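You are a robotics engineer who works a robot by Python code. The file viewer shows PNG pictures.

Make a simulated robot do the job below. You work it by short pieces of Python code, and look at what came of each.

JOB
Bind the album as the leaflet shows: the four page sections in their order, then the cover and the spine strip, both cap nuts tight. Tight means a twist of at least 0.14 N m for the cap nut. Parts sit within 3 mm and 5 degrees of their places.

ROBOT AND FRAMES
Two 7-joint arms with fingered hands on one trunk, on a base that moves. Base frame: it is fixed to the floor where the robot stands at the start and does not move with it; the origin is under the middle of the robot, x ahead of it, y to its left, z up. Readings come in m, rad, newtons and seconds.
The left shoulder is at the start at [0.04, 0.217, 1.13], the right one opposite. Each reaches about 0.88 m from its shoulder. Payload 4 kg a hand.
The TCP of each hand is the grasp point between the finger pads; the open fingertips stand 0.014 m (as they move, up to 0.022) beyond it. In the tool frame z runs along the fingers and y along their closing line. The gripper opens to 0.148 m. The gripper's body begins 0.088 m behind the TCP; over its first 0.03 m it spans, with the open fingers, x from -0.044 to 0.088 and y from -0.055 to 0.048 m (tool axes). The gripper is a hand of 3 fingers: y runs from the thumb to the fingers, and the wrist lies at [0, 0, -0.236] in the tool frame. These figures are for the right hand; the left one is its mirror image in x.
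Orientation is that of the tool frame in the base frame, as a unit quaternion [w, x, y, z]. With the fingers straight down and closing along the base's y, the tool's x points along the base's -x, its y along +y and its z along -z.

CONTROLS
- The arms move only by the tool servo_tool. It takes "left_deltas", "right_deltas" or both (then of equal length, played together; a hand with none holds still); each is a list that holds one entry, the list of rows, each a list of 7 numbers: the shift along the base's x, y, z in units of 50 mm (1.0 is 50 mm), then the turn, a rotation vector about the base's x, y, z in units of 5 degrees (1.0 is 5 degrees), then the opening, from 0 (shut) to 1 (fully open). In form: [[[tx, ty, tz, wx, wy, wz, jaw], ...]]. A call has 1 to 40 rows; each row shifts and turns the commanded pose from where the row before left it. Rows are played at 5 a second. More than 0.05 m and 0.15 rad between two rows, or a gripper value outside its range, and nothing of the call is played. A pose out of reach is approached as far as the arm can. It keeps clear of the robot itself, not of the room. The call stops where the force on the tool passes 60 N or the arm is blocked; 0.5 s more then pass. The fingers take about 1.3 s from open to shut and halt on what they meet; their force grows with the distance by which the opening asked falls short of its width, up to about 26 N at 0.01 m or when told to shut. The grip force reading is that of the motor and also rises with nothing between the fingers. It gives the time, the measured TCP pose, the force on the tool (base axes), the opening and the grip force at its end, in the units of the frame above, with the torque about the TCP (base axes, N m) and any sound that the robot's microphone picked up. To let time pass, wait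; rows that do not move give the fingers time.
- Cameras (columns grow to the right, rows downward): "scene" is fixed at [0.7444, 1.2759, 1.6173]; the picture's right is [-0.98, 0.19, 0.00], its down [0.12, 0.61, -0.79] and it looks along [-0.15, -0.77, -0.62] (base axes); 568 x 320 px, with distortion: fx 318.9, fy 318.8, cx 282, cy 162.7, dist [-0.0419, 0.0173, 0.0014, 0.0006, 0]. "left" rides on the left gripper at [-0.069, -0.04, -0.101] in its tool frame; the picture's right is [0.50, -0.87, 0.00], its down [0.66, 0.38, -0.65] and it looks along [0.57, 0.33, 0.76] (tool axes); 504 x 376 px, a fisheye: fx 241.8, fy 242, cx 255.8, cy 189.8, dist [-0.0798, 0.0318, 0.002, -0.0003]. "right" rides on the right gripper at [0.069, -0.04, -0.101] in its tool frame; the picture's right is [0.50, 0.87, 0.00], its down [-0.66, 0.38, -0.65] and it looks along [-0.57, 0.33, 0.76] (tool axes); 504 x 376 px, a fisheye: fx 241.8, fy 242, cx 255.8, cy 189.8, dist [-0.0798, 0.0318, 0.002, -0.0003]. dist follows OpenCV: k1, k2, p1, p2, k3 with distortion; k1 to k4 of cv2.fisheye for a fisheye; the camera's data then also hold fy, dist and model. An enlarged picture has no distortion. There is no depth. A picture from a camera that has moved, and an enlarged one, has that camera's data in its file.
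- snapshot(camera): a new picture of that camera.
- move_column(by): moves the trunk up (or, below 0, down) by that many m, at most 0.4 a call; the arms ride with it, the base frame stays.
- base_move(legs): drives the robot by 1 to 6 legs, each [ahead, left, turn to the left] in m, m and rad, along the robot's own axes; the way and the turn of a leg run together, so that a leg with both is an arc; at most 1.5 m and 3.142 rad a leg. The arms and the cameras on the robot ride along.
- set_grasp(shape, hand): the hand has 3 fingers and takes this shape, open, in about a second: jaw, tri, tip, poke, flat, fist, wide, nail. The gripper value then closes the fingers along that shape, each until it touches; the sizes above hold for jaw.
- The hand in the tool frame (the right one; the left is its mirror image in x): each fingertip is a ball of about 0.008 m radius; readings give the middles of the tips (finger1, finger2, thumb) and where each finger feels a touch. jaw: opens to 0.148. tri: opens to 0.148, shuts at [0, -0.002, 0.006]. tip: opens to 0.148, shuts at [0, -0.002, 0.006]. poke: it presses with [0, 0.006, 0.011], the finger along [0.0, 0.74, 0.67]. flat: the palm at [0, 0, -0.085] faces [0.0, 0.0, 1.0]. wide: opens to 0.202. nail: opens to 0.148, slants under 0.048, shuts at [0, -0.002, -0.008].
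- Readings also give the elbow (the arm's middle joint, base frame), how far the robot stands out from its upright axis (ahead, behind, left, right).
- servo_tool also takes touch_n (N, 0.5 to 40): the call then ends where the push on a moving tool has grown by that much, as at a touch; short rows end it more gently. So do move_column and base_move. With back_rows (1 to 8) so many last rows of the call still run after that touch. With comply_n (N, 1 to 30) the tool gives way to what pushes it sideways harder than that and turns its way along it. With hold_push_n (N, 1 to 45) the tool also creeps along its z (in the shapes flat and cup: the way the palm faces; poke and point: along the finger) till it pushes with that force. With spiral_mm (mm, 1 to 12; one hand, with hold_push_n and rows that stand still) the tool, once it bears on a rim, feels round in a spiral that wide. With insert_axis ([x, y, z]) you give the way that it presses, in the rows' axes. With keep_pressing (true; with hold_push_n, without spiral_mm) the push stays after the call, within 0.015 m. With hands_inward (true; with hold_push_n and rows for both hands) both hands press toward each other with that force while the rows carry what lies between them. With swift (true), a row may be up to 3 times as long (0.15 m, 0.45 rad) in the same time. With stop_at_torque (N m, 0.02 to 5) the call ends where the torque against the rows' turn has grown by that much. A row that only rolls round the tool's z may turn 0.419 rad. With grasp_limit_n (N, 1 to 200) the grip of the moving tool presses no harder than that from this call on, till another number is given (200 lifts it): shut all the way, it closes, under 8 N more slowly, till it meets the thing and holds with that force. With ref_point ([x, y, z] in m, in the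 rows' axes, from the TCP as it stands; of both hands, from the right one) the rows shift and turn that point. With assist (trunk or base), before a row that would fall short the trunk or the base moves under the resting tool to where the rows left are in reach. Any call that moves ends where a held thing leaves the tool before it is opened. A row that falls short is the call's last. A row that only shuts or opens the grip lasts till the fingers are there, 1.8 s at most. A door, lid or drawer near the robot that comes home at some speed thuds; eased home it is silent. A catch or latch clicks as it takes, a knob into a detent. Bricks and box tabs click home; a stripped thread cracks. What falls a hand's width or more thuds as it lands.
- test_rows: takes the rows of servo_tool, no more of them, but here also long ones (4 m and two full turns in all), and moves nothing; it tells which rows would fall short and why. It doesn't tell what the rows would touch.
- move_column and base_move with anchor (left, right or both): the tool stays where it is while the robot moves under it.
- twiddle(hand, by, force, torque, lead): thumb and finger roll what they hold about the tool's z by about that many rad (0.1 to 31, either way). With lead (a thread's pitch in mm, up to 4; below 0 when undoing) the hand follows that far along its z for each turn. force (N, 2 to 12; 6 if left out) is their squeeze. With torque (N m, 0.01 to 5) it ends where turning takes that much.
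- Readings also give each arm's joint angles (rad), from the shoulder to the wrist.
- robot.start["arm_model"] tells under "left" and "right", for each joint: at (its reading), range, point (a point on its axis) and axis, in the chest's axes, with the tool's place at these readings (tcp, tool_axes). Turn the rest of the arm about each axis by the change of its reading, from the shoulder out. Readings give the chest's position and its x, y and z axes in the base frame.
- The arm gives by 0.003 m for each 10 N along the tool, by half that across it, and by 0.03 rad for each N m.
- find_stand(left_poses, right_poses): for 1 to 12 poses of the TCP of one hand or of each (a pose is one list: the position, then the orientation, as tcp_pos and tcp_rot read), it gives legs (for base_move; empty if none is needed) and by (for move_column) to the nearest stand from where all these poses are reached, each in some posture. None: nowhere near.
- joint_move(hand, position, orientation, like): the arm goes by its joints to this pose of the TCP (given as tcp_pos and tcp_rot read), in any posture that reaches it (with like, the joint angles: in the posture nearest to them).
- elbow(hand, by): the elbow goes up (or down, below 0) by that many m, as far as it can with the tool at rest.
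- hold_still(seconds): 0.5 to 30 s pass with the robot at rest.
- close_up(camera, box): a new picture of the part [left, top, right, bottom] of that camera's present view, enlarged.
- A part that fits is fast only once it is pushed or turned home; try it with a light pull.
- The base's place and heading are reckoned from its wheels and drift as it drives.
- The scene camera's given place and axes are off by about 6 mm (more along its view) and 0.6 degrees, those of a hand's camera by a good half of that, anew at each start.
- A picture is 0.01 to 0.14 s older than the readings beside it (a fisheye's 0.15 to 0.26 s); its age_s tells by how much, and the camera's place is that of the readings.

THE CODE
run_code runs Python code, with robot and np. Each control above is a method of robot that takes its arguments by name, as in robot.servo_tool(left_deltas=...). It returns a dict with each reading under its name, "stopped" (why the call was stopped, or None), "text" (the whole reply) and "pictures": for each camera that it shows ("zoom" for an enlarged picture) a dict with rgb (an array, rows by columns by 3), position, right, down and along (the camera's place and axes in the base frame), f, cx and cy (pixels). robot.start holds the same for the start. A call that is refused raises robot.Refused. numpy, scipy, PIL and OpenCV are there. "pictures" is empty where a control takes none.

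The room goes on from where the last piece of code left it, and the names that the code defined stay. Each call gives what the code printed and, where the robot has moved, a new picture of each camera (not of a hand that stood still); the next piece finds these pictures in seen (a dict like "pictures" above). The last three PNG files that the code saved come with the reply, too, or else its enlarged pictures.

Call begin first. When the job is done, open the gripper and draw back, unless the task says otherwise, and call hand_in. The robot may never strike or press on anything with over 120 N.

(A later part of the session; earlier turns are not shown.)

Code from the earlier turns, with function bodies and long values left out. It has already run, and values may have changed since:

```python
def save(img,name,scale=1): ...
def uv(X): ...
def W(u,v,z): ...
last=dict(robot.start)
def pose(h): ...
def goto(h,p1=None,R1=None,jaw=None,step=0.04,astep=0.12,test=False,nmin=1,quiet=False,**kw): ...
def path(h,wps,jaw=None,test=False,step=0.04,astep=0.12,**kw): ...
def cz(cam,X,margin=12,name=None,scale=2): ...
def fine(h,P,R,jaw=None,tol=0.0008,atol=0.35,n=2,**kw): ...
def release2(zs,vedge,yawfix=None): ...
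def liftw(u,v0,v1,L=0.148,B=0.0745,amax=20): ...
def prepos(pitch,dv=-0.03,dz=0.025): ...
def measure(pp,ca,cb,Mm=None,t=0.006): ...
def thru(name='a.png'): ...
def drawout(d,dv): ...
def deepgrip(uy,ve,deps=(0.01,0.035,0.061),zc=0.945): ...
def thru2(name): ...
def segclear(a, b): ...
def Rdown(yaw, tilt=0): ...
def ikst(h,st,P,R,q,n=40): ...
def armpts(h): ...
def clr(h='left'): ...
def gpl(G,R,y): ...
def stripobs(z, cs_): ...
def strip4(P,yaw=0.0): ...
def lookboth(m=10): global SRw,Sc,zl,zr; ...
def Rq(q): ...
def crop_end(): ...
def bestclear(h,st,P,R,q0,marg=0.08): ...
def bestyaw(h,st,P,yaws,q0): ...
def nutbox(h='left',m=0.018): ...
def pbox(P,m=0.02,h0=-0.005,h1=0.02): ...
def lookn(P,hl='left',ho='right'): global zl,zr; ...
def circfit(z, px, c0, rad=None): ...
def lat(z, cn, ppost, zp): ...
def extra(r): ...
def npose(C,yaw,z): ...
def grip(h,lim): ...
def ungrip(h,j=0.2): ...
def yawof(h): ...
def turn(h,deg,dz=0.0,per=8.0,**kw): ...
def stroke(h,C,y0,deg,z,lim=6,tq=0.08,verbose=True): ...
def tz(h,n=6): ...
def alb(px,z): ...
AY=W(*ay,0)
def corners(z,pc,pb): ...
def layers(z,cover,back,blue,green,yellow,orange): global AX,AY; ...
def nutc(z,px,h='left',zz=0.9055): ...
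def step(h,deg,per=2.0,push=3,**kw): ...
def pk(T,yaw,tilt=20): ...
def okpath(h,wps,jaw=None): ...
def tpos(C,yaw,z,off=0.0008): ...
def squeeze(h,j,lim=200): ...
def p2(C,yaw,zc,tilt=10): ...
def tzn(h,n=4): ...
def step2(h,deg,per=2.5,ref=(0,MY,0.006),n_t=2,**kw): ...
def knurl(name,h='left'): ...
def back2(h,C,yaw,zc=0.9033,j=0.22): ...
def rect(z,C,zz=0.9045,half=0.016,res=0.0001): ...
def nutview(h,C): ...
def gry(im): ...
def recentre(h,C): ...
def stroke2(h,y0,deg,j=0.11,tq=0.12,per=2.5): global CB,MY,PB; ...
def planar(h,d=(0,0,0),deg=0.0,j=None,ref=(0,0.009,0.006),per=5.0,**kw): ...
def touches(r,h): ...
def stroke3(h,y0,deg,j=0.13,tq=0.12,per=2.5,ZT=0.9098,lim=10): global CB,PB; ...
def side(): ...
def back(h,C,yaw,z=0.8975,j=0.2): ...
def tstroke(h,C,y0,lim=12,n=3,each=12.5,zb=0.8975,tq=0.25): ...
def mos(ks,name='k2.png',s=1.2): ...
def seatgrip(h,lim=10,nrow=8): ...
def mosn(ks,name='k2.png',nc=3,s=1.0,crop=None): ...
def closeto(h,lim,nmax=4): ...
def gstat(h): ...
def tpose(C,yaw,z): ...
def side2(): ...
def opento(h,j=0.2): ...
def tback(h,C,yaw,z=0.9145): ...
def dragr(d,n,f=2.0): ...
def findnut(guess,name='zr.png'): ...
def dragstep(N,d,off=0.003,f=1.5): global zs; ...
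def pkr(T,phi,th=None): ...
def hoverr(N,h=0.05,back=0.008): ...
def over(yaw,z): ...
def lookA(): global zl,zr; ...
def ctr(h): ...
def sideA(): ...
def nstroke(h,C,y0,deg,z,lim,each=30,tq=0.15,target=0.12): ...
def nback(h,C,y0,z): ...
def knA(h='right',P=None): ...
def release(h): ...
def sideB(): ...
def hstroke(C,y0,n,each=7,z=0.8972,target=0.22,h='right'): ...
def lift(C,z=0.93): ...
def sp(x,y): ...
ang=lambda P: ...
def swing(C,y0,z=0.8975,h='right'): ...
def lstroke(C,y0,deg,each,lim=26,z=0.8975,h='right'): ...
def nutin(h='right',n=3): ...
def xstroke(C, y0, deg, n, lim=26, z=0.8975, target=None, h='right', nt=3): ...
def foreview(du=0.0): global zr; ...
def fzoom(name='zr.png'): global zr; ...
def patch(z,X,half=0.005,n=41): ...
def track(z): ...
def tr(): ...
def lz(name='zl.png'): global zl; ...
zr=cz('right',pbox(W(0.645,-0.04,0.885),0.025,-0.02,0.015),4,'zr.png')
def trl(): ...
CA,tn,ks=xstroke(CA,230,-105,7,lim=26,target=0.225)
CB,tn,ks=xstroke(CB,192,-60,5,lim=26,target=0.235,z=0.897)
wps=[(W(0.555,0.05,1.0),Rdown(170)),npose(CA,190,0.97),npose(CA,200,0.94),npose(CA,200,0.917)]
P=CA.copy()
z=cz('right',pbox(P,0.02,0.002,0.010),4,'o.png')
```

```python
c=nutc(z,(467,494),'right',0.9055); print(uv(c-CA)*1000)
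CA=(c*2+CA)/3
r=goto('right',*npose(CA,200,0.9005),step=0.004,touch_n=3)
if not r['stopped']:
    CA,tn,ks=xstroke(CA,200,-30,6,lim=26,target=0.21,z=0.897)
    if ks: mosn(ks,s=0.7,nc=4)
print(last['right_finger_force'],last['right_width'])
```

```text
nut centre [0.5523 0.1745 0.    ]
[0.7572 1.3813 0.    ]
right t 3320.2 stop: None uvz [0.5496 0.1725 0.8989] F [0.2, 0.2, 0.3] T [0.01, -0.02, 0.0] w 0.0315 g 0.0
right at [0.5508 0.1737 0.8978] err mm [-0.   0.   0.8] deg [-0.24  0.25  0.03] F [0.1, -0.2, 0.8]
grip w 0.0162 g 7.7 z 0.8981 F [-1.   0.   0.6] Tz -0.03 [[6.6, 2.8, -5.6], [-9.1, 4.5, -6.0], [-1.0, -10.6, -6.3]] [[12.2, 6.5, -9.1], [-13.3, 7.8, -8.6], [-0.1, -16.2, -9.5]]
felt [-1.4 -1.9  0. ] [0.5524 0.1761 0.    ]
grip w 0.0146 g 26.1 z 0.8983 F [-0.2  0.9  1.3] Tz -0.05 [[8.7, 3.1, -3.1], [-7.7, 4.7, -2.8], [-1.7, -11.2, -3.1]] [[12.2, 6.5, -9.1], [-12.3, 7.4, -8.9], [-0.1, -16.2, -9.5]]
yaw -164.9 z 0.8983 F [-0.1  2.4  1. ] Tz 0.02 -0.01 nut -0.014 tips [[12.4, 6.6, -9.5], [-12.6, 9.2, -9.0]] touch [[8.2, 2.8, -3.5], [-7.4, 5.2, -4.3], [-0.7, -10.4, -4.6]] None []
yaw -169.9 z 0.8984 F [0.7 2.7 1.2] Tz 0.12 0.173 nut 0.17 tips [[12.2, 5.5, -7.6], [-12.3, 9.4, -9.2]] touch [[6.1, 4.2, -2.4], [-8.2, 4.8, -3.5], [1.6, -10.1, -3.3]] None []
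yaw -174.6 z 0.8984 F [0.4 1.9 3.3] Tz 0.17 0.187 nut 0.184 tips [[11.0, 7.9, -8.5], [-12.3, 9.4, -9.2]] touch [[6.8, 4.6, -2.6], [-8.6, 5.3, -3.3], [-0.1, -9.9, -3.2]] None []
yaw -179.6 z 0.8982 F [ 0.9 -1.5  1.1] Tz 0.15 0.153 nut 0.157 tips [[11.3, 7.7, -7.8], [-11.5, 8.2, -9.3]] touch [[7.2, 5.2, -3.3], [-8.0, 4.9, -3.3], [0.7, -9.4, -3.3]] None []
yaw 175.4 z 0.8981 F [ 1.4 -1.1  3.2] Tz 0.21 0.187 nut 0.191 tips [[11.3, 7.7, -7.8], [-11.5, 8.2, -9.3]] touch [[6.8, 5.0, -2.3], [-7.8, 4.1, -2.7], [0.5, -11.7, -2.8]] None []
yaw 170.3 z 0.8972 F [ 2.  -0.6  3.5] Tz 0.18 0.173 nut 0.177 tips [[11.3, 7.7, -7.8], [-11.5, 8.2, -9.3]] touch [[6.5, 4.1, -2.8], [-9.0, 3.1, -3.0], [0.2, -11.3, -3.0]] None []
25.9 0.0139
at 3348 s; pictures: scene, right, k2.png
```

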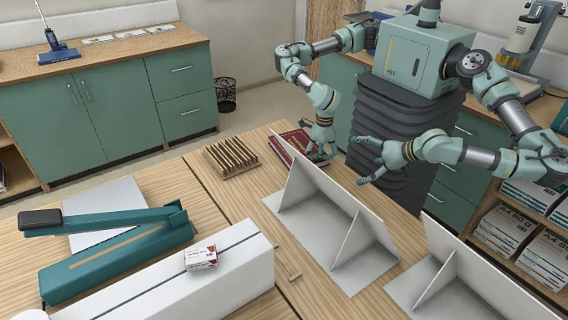

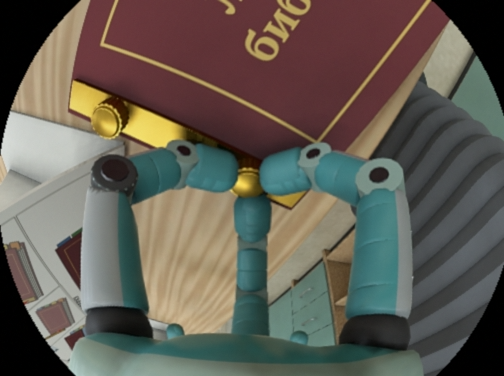

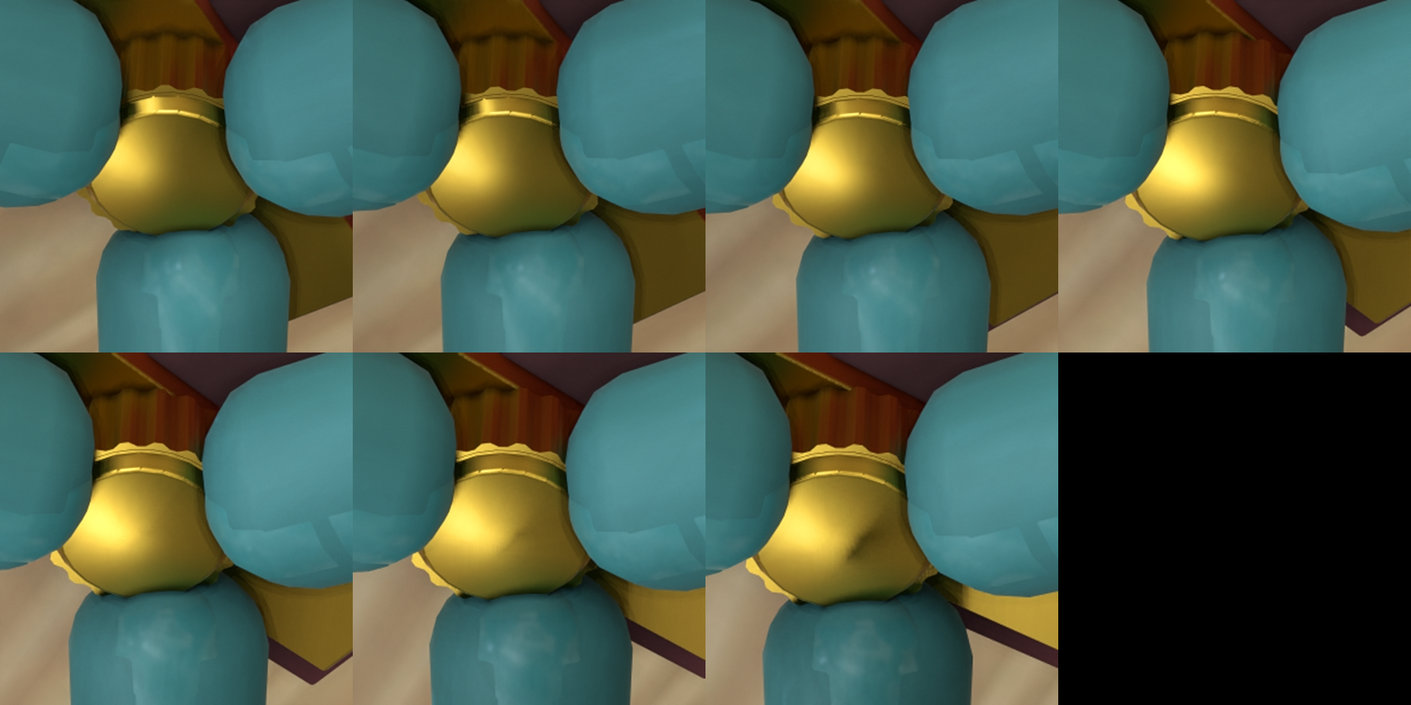

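```python
c=nutin('right'); print(c)
ks=[knA()]; T=[]
for i in range(6):
    r,t1,tn=step2('right',-8,per=2.5,ref=tuple(c),n_t=4,stop_at_torque=0.33); ks.append(knA()); T.append(tn)
    if r['stopped'] or last['right_width']<0.012 or tn>0.25 or (len(T)>1 and min(T[-2:])>0.215): break
mosn(ks,s=0.7,nc=4); print(last['right_finger_force'],last['right_width'])
```

```text
[-0.0005 -0.0018  0.    ]
yaw 162.1 z 0.8973 F [-1.3 -1.4  3.3] Tz 0.19 0.188 nut 0.19 tips [[11.4, 7.1, -7.5], [-11.5, 8.2, -9.3]] touch [[7.6, 4.6, -3.5], [-8.8, 2.4, -2.9], [1.7, -10.8, -3.1]] None []
yaw 154.3 z 0.8976 F [0.3 0.5 3.4] Tz 0.23 0.215 nut 0.214 tips [[11.4, 7.1, -7.5], [-11.5, 8.2, -9.3]] touch [[5.9, 5.2, -2.3], [-9.2, 3.0, -2.6], [1.0, -10.7, -2.6]] None []
yaw 146.4 z 0.8983 F [-1.8  1.3  0.6] Tz 0.19 0.208 nut 0.206 tips [[12.4, 7.2, -8.3], [-11.5, 8.2, -9.3]] touch [[6.4, 5.1, -2.7], [-8.8, 2.3, -1.7], [0.8, -11.1, -3.3]] None []
yaw 138.6 z 0.8985 F [-1.2  1.3  3.1] Tz 0.28 0.273 nut 0.271 tips [[11.7, 6.2, -8.2], [-11.7, 8.5, -8.6]] touch [[8.4, 4.5, -2.1], [-9.1, 2.8, -1.9], [1.2, -10.5, -2.8]] None []
26.2 0.0139
at 3363 s; pictures: scene, right, k2.png
```

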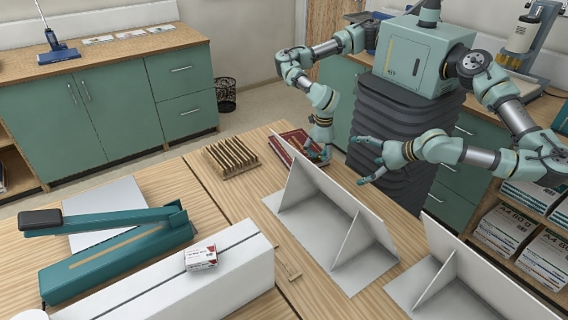

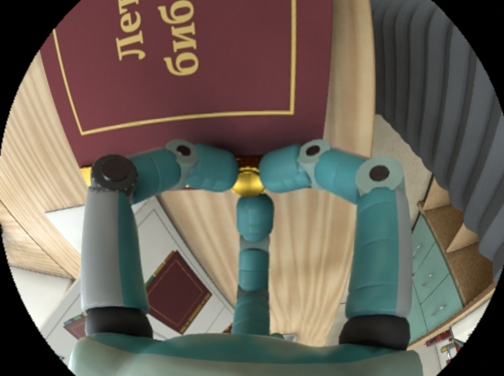

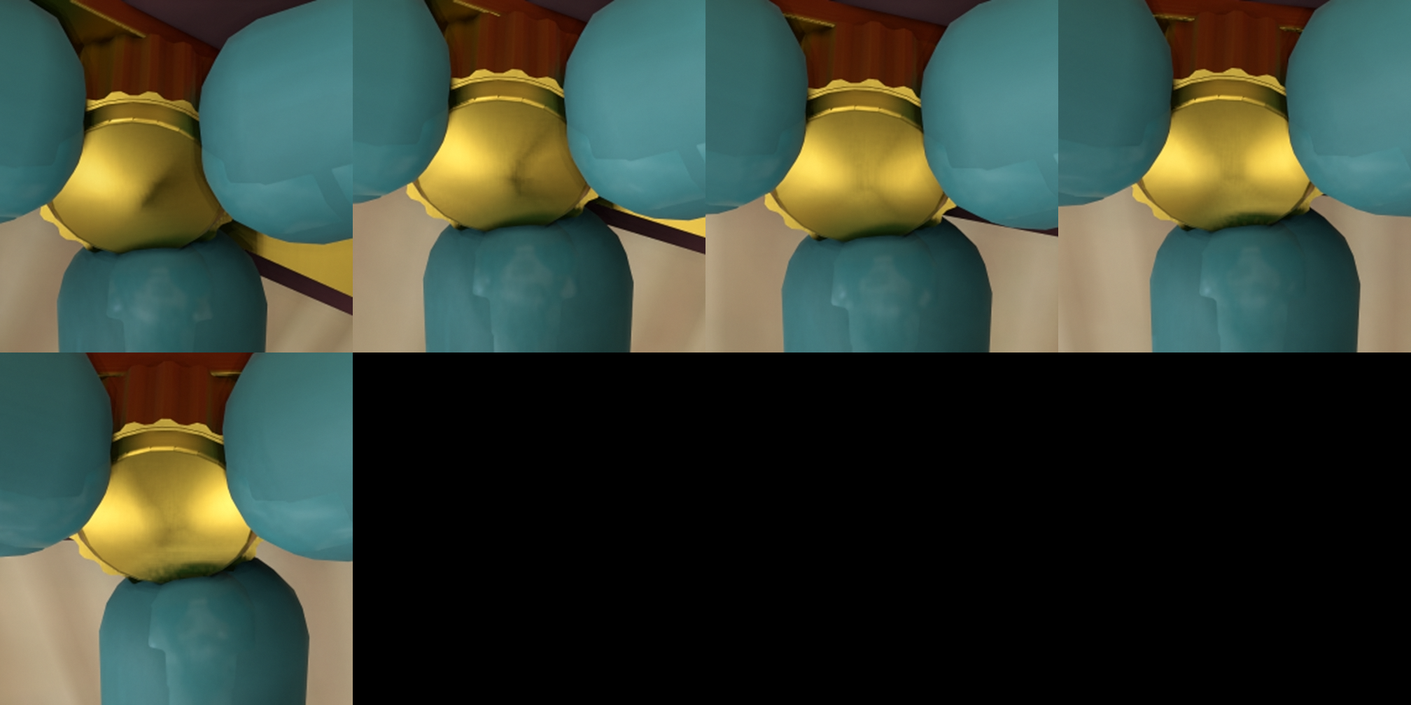

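```python
opento('right',0.21); opento('right',0.21); lift(CA,0.93)
wps=[npose(CA,150,0.935),npose(CB,170,0.935),npose(CB,185,0.918)]
if okpath('right',wps): r=path('right',wps,step=0.015)
fine('right',*npose(CB,185,0.915))
P=CB.copy(); P[2]=0.9058
z=cz('right',pbox(P,0.02,0.002,0.010),4,'o.png')
```

```text
right t 3371.0 stop: None uvz [0.6295 0.1601 0.9218] F [-0.5, 0.3, 0.6] T [0.0, -0.01, -0.02] w 0.0306 g 0.1
   q [1.511, 0.304, -1.712, 1.529, -2.129, 1.684, 0.651] elbow [ 0.5119 -0.0931  1.2078]
   off by [ 0.0003 -0.0014  0.0038] 0.4 deg
right at [0.6297 0.1613 0.9142] err mm [ 0.5 -0.2 -0.8] deg [-0.03 -0.16 -0.15] F [0.5, -0.1, -0.4]
at 3374 s; pictures: scene, right, o.png
```

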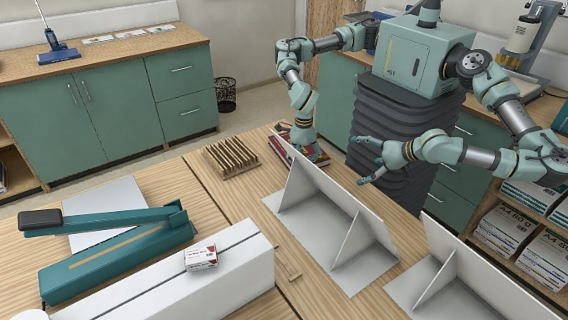

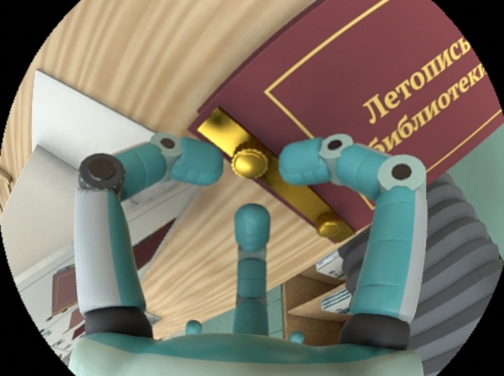

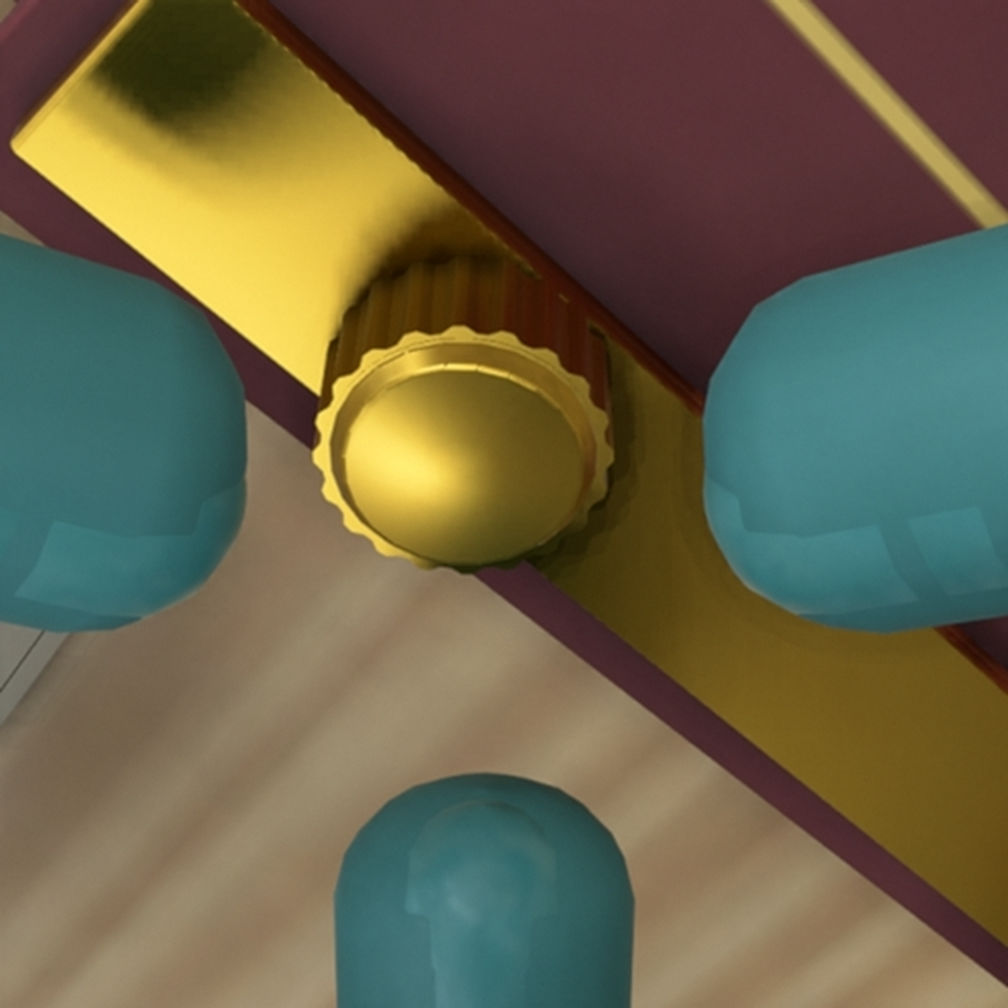

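```python
c=nutc(z,(463,467),'right',0.9055); print(uv(c-CB)*1000)
CB=(c+CB)/2
r=goto('right',*npose(CB,190,0.9005),step=0.004,touch_n=3)
if not r['stopped']:
    CB,tn,ks=xstroke(CB,190,-42,7,lim=26,target=0.22,z=0.897,nt=4)
    if ks: mosn(ks,s=0.7,nc=4)
print(last['right_finger_force'],last['right_width'])
```

```text
nut centre [0.6318 0.1609 0.    ]
[ 1.5059 -0.6269  0.    ]
right t 3375.3 stop: None uvz [0.6304 0.1614 0.9011] F [0.0, 0.2, 1.2] T [0.05, -0.01, 0.0] w 0.0306 g 0.0
right at [0.631  0.1606 0.8963] err mm [ 1.1 -0.4 -0.7] deg [-0.14  0.18  0.08] F [0.1, 0.1, 0.5]
grip w 0.0161 g 6.6 z 0.896 F [-0.6 -1.   0.1] Tz 0.01 [[8.3, 3.9, -7.8], [-8.3, 5.2, -9.2], [-0.5, -9.5, -7.7]] [[13.1, 7.4, -8.1], [-13.4, 7.4, -8.9], [-0.5, -15.8, -7.7]]
felt [-0.1 -0.1  0. ] [0.6309 0.1605 0.    ]
grip w 0.0151 g 18.4 z 0.8948 F [ 0.5 -0.3 -0.2] Tz -0.01 [[8.6, 3.7, -4.9], [-7.7, 5.1, -6.8], [-0.2, -10.9, -7.3]] [[12.6, 7.9, -8.4], [-13.4, 6.0, -7.9], [0.4, -15.0, -8.7]]
yaw -175.8 z 0.8948 F [ 2.   1.3 -0.2] Tz -0.04 -0.017 nut -0.017 tips [[12.8, 7.0, -8.4], [-12.2, 7.4, -9.2]] touch [[9.0, 3.9, -3.6], [-6.9, 6.3, -4.4], [0.3, -10.4, -5.8]] None []
yaw 178.1 z 0.8943 F [ 1.9 -0.1  0.1] Tz 0.06 0.085 nut 0.085 tips [[11.9, 7.2, -8.4], [-12.2, 9.2, -9.1]] touch [[8.0, 3.8, -5.2], [-7.6, 5.0, -4.7], [0.0, -9.9, -6.4]] None []
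yaw 172.6 z 0.8944 F [ 2.2  0.1 -0.4] Tz 0.27 0.245 nut 0.245 tips [[11.9, 7.2, -8.4], [-12.0, 8.9, -7.5]] touch [[6.9, 4.4, -5.0], [-8.6, 4.5, -4.4], [1.0, -10.2, -5.3]] None []
25.7 0.014
at 3401 s; pictures: scene, right, k2.png
```

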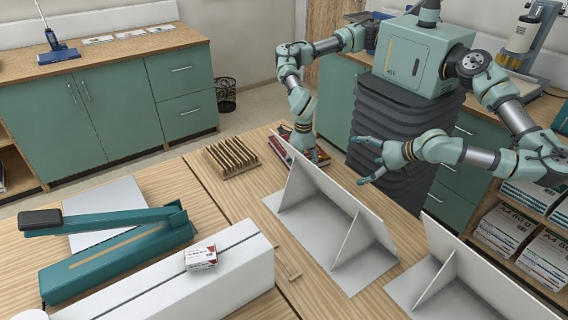

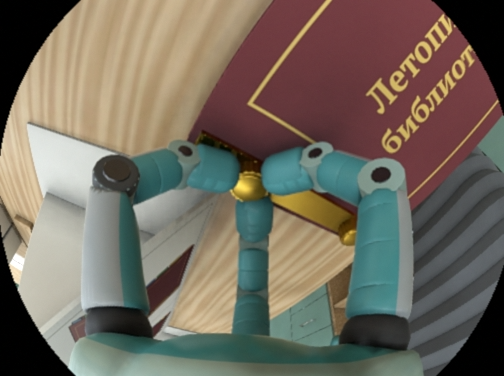

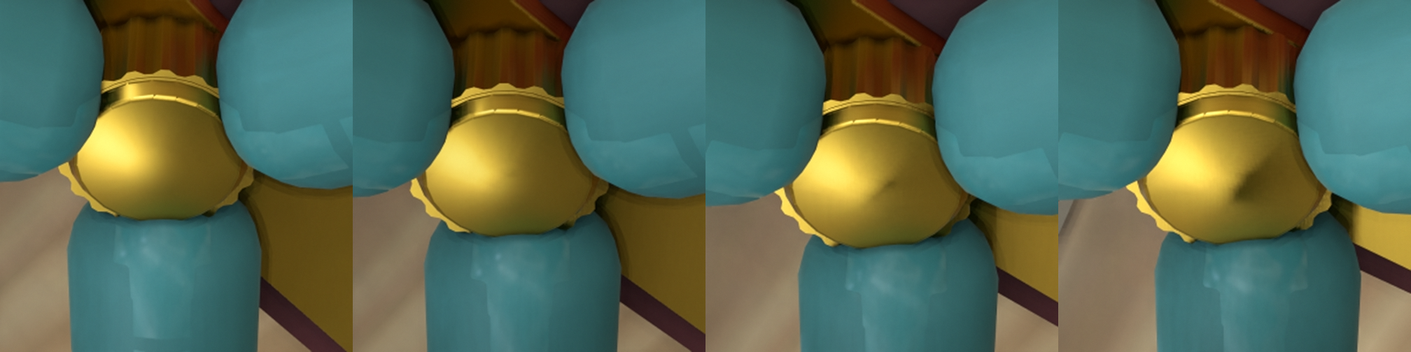

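```python
opento('right',0.21); opento('right',0.21); lift(CB,0.93)
foreview()
z=cz('left',pbox(W(0.59,0.168,0.9),0.06,-0.02,0.02),4,'o.png')
```

```text
right t 3407.2 stop: None uvz [0.6294 0.1588 1.0004] F [1.0, 0.0, -0.1] T [0.04, 0.02, -0.03] w 0.0297 g 0.1
   q [1.644, 0.314, -1.656, 1.564, -2.077, 1.822, 0.822] elbow [ 0.5097 -0.0939  1.252 ]
right t 3409.5 stop: None uvz [ 0.5453 -0.0761  0.9795] F [0.4, 0.5, 0.3] T [-0.01, 0.0, 0.01] w 0.1399 g 0.0
   q [1.593, 1.002, -1.628, 2.054, -2.171, 1.852, 1.182] elbow [ 0.379  -0.3057  1.2288]
at 3410 s; pictures: scene, right, zr.png, o.png
```

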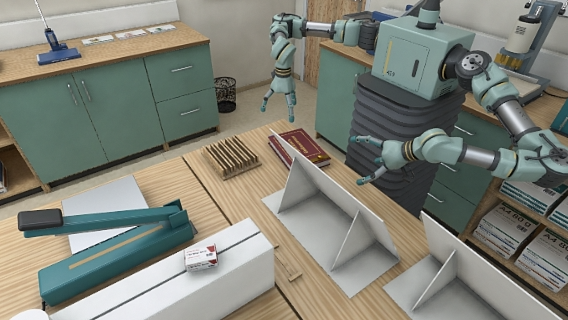

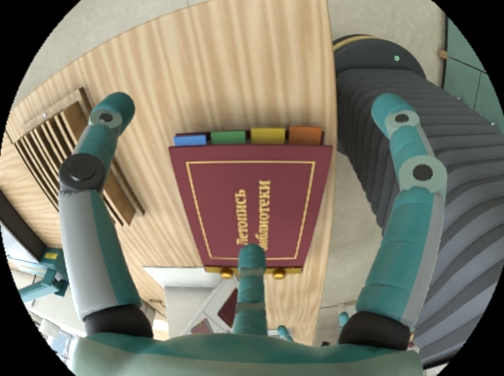

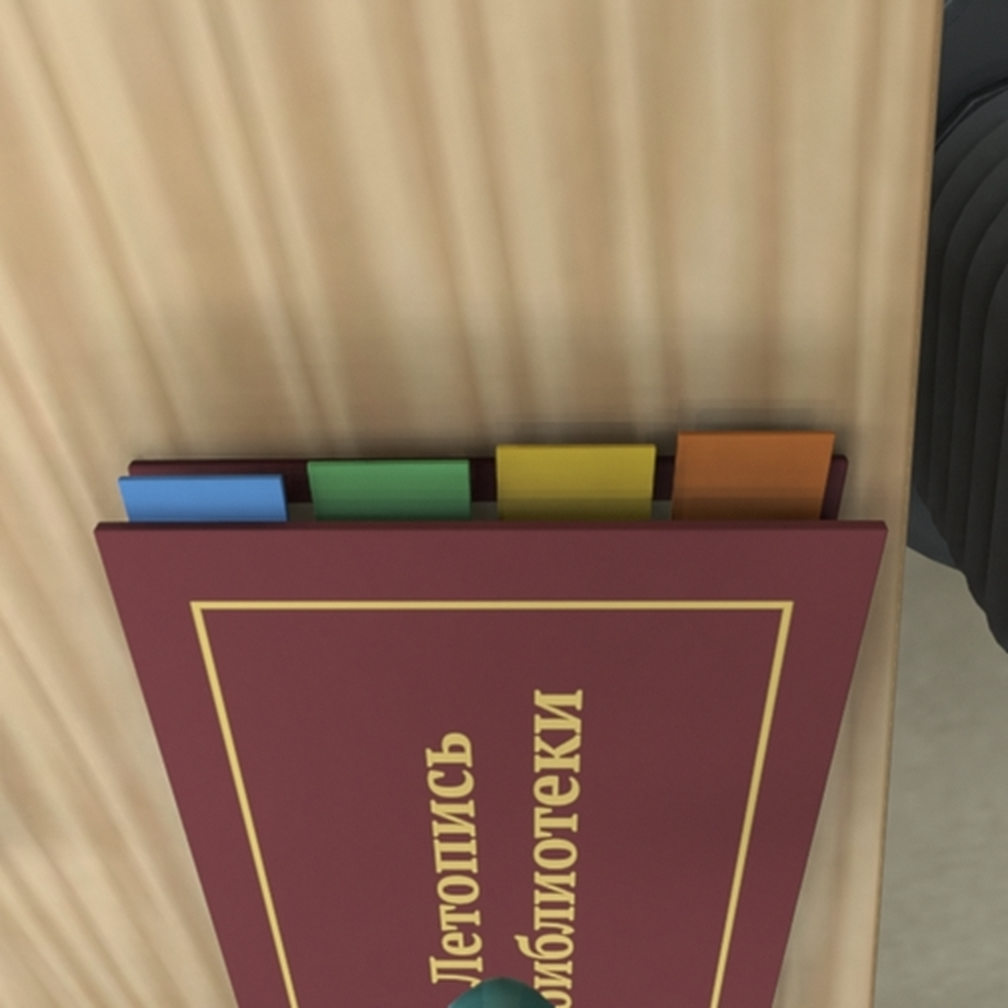

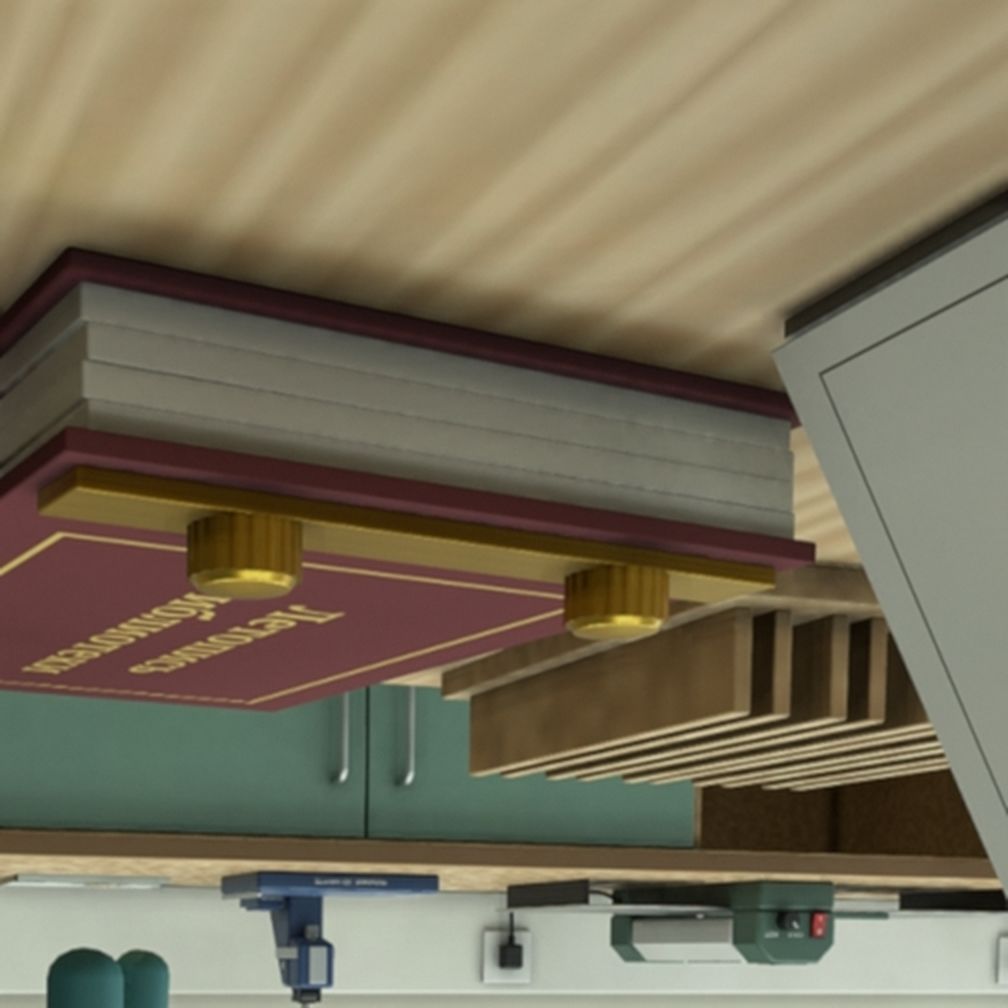

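```python
cv,bk=layers(zr,[(95,530),(887,529)],[(128,467),(848,464)],[(119,481),(285,479)],[(307,465),(471,464)],[(496,449),(656,448)],[(677,437),(835,437)])
ctr=cv.mean(0)+0.105*AY; print('album centre',uv(ctr))
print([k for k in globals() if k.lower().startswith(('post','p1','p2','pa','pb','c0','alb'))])
# draw back
p,R=pose('right'); wps=[(W(0.53,-0.09,1.06),R),(W(0.45,-0.10,1.10),R)]
if okpath('right',wps): path('right',wps,jaw=1.0)
p,R=pose('left'); wps=[(np.r_[p[:2],1.03],R),(W(0.45,0.40,1.10),Rdown(210))]
if okpath('left',wps): path('left',wps,jaw=1.0)
s0=robot.start['pictures']['scene']['rgb']; s1=robot.snapshot(camera='scene')['pictures']['scene']['rgb']
d=np.abs(s0.astype(float)/s0.mean()-s1.astype(float)/s1.mean()).mean(2); d=np.clip(d*400,0,255).astype(np.uint8)
save(np.concatenate([np.concatenate([s0,s1],1),np.concatenate([np.stack([d]*3,2),s1*0],1)],0),'cmp.png',1.3)
```

```text
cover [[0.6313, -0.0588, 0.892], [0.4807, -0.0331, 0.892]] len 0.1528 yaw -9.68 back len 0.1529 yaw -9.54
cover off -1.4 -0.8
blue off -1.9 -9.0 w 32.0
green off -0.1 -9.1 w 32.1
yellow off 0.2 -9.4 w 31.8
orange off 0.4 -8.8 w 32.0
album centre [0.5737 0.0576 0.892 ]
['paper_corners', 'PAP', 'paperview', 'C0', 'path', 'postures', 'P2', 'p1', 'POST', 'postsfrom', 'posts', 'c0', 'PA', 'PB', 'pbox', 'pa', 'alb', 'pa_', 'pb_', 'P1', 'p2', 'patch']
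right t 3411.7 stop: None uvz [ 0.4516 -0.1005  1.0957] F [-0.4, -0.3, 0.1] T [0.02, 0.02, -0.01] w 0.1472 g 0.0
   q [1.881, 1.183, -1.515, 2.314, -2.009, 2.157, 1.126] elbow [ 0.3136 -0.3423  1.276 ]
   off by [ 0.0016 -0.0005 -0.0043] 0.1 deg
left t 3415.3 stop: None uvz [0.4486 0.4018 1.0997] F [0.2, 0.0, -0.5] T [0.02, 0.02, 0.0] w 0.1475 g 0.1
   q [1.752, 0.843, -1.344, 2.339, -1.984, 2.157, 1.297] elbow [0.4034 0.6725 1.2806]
at 3415 s; pictures: scene, right, left, cmp.png
```

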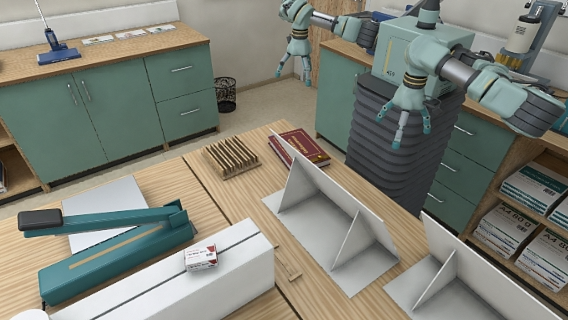

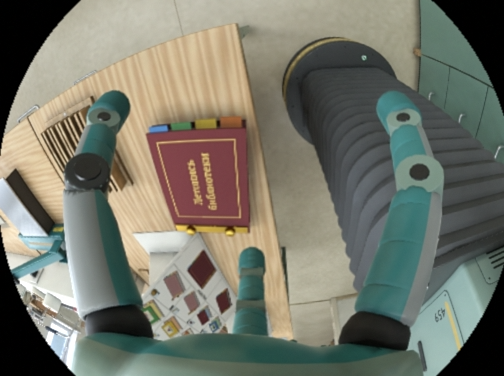

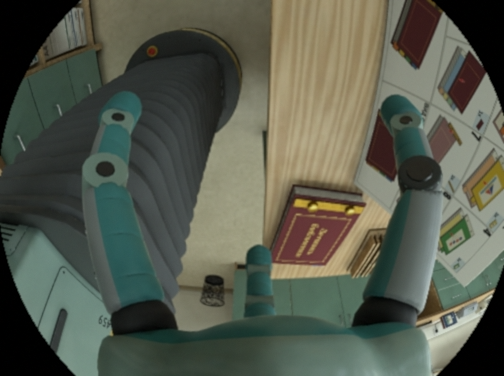

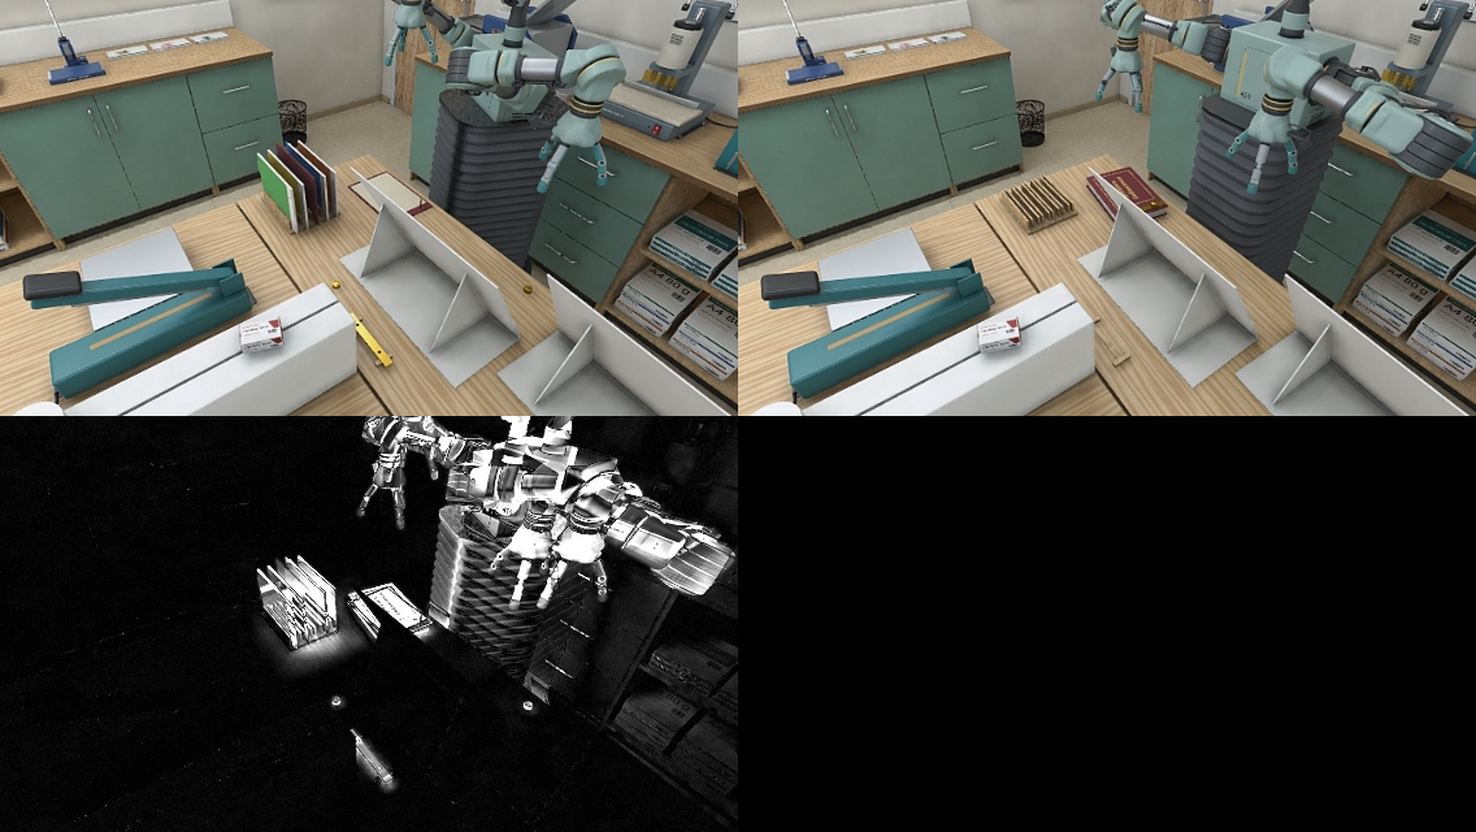

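```python
for k in ('POST','posts','P1','P2','C0','alb'):
    v=globals()[k]
    try: print(k,uv(np.array(v)))
    except Exception as e: print(k,type(v))
z1=cz('right',[W(u,v,0.89) for u in (0.47,0.69) for v in (-0.08,0.2)],4,'a.png')
r=robot.close_up(camera='left',box=[345,0,504,290]); save(np.rot90(r['pictures']['zoom']['rgb'],1).copy(),'b.png',2)
# album corners in the start picture and now, same camera
import cv2
a=cv2.resize(s0[115:180,255:345],None,fx=8,fy=8,interpolation=cv2.INTER_CUBIC); b=cv2.resize(s1[115:180,255:345],None,fx=8,fy=8,interpolation=cv2.INTER_CUBIC)
save(np.concatenate([a,b],1),'c.png',1)
```

```text
POST [[0.5252 0.1676 0.9037]
 [0.6053 0.1682 0.9037]]
posts [[0.517  0.166  0.9037]
 [0.597  0.166  0.9037]]
P1 [[ 0.6432 -0.0567  0.864 ]
 [ 0.5098  0.1893  0.864 ]]
P2 [0.5598 0.1627 0.9189]
C0 [0.5572 0.0598 0.869 ]
alb <class 'function'>
at 3415 s; pictures: a.png, b.png, c.png
```

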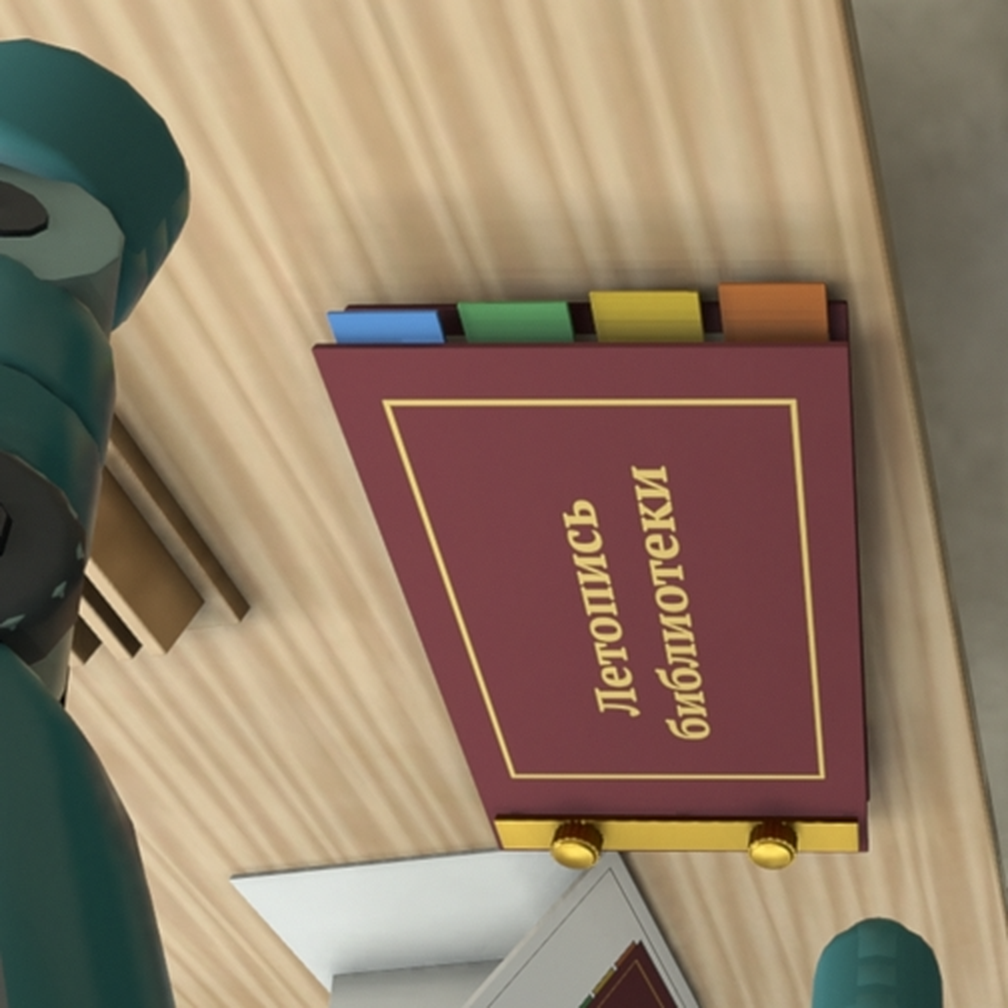

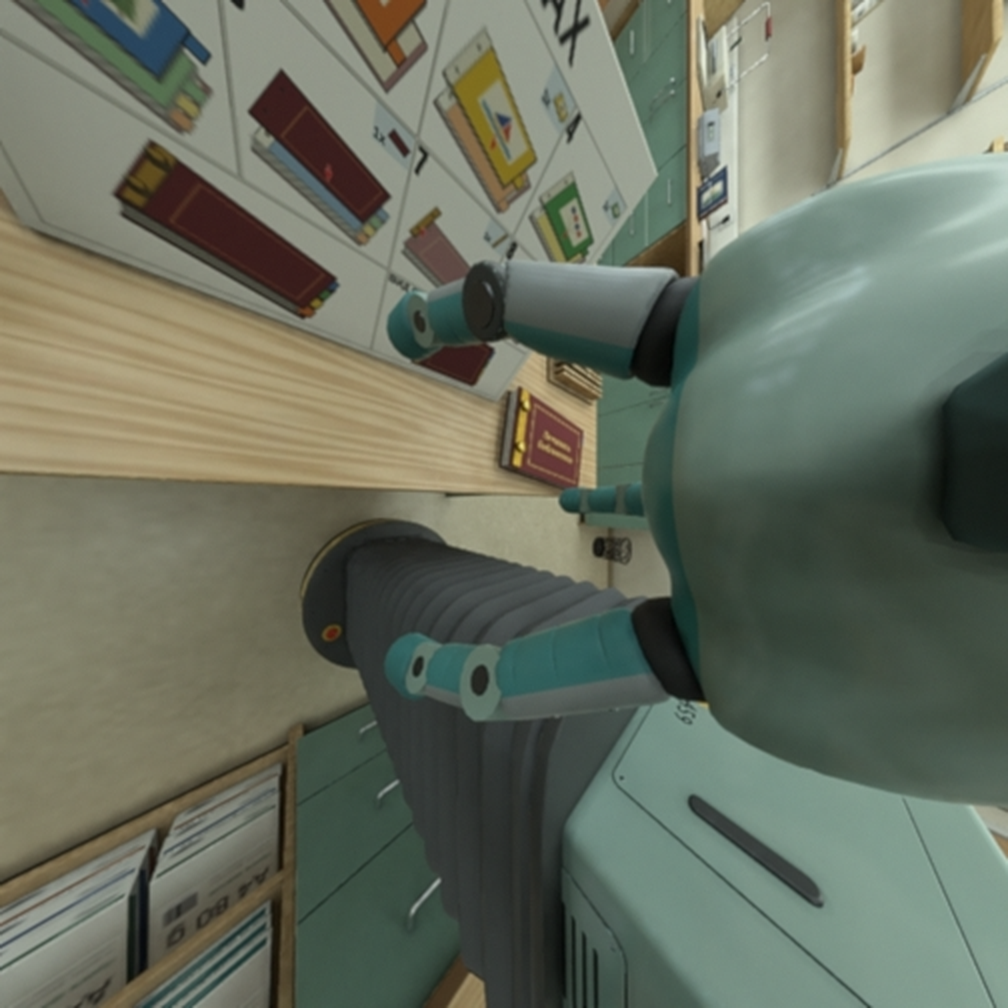

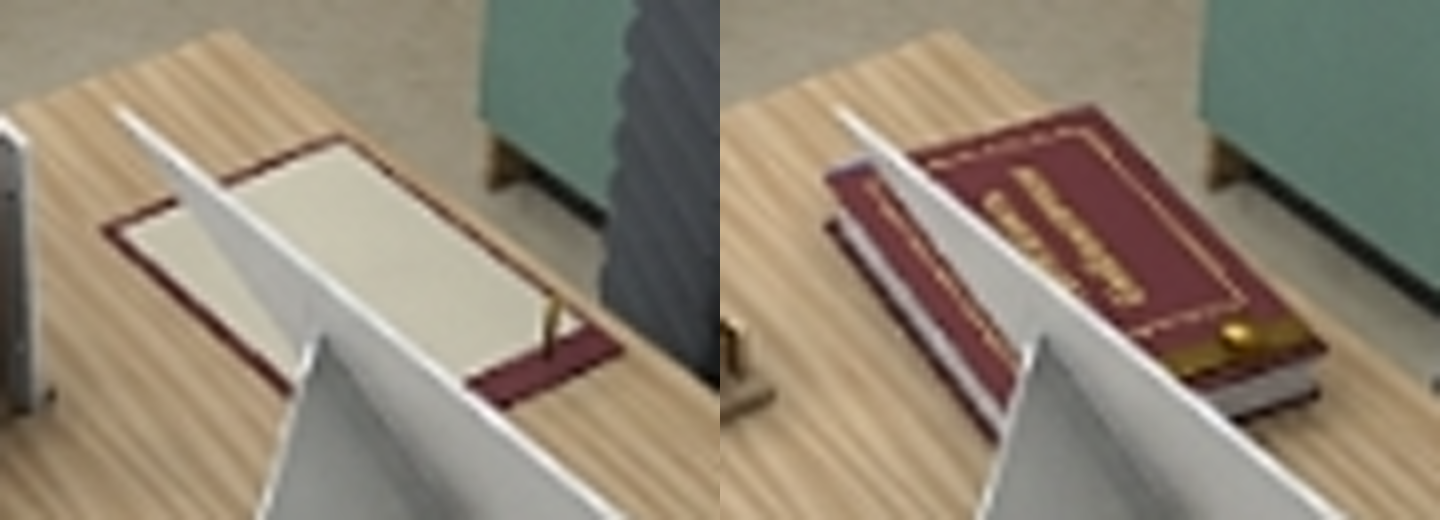

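Request:
hand_in()

```text
Handed in.
```

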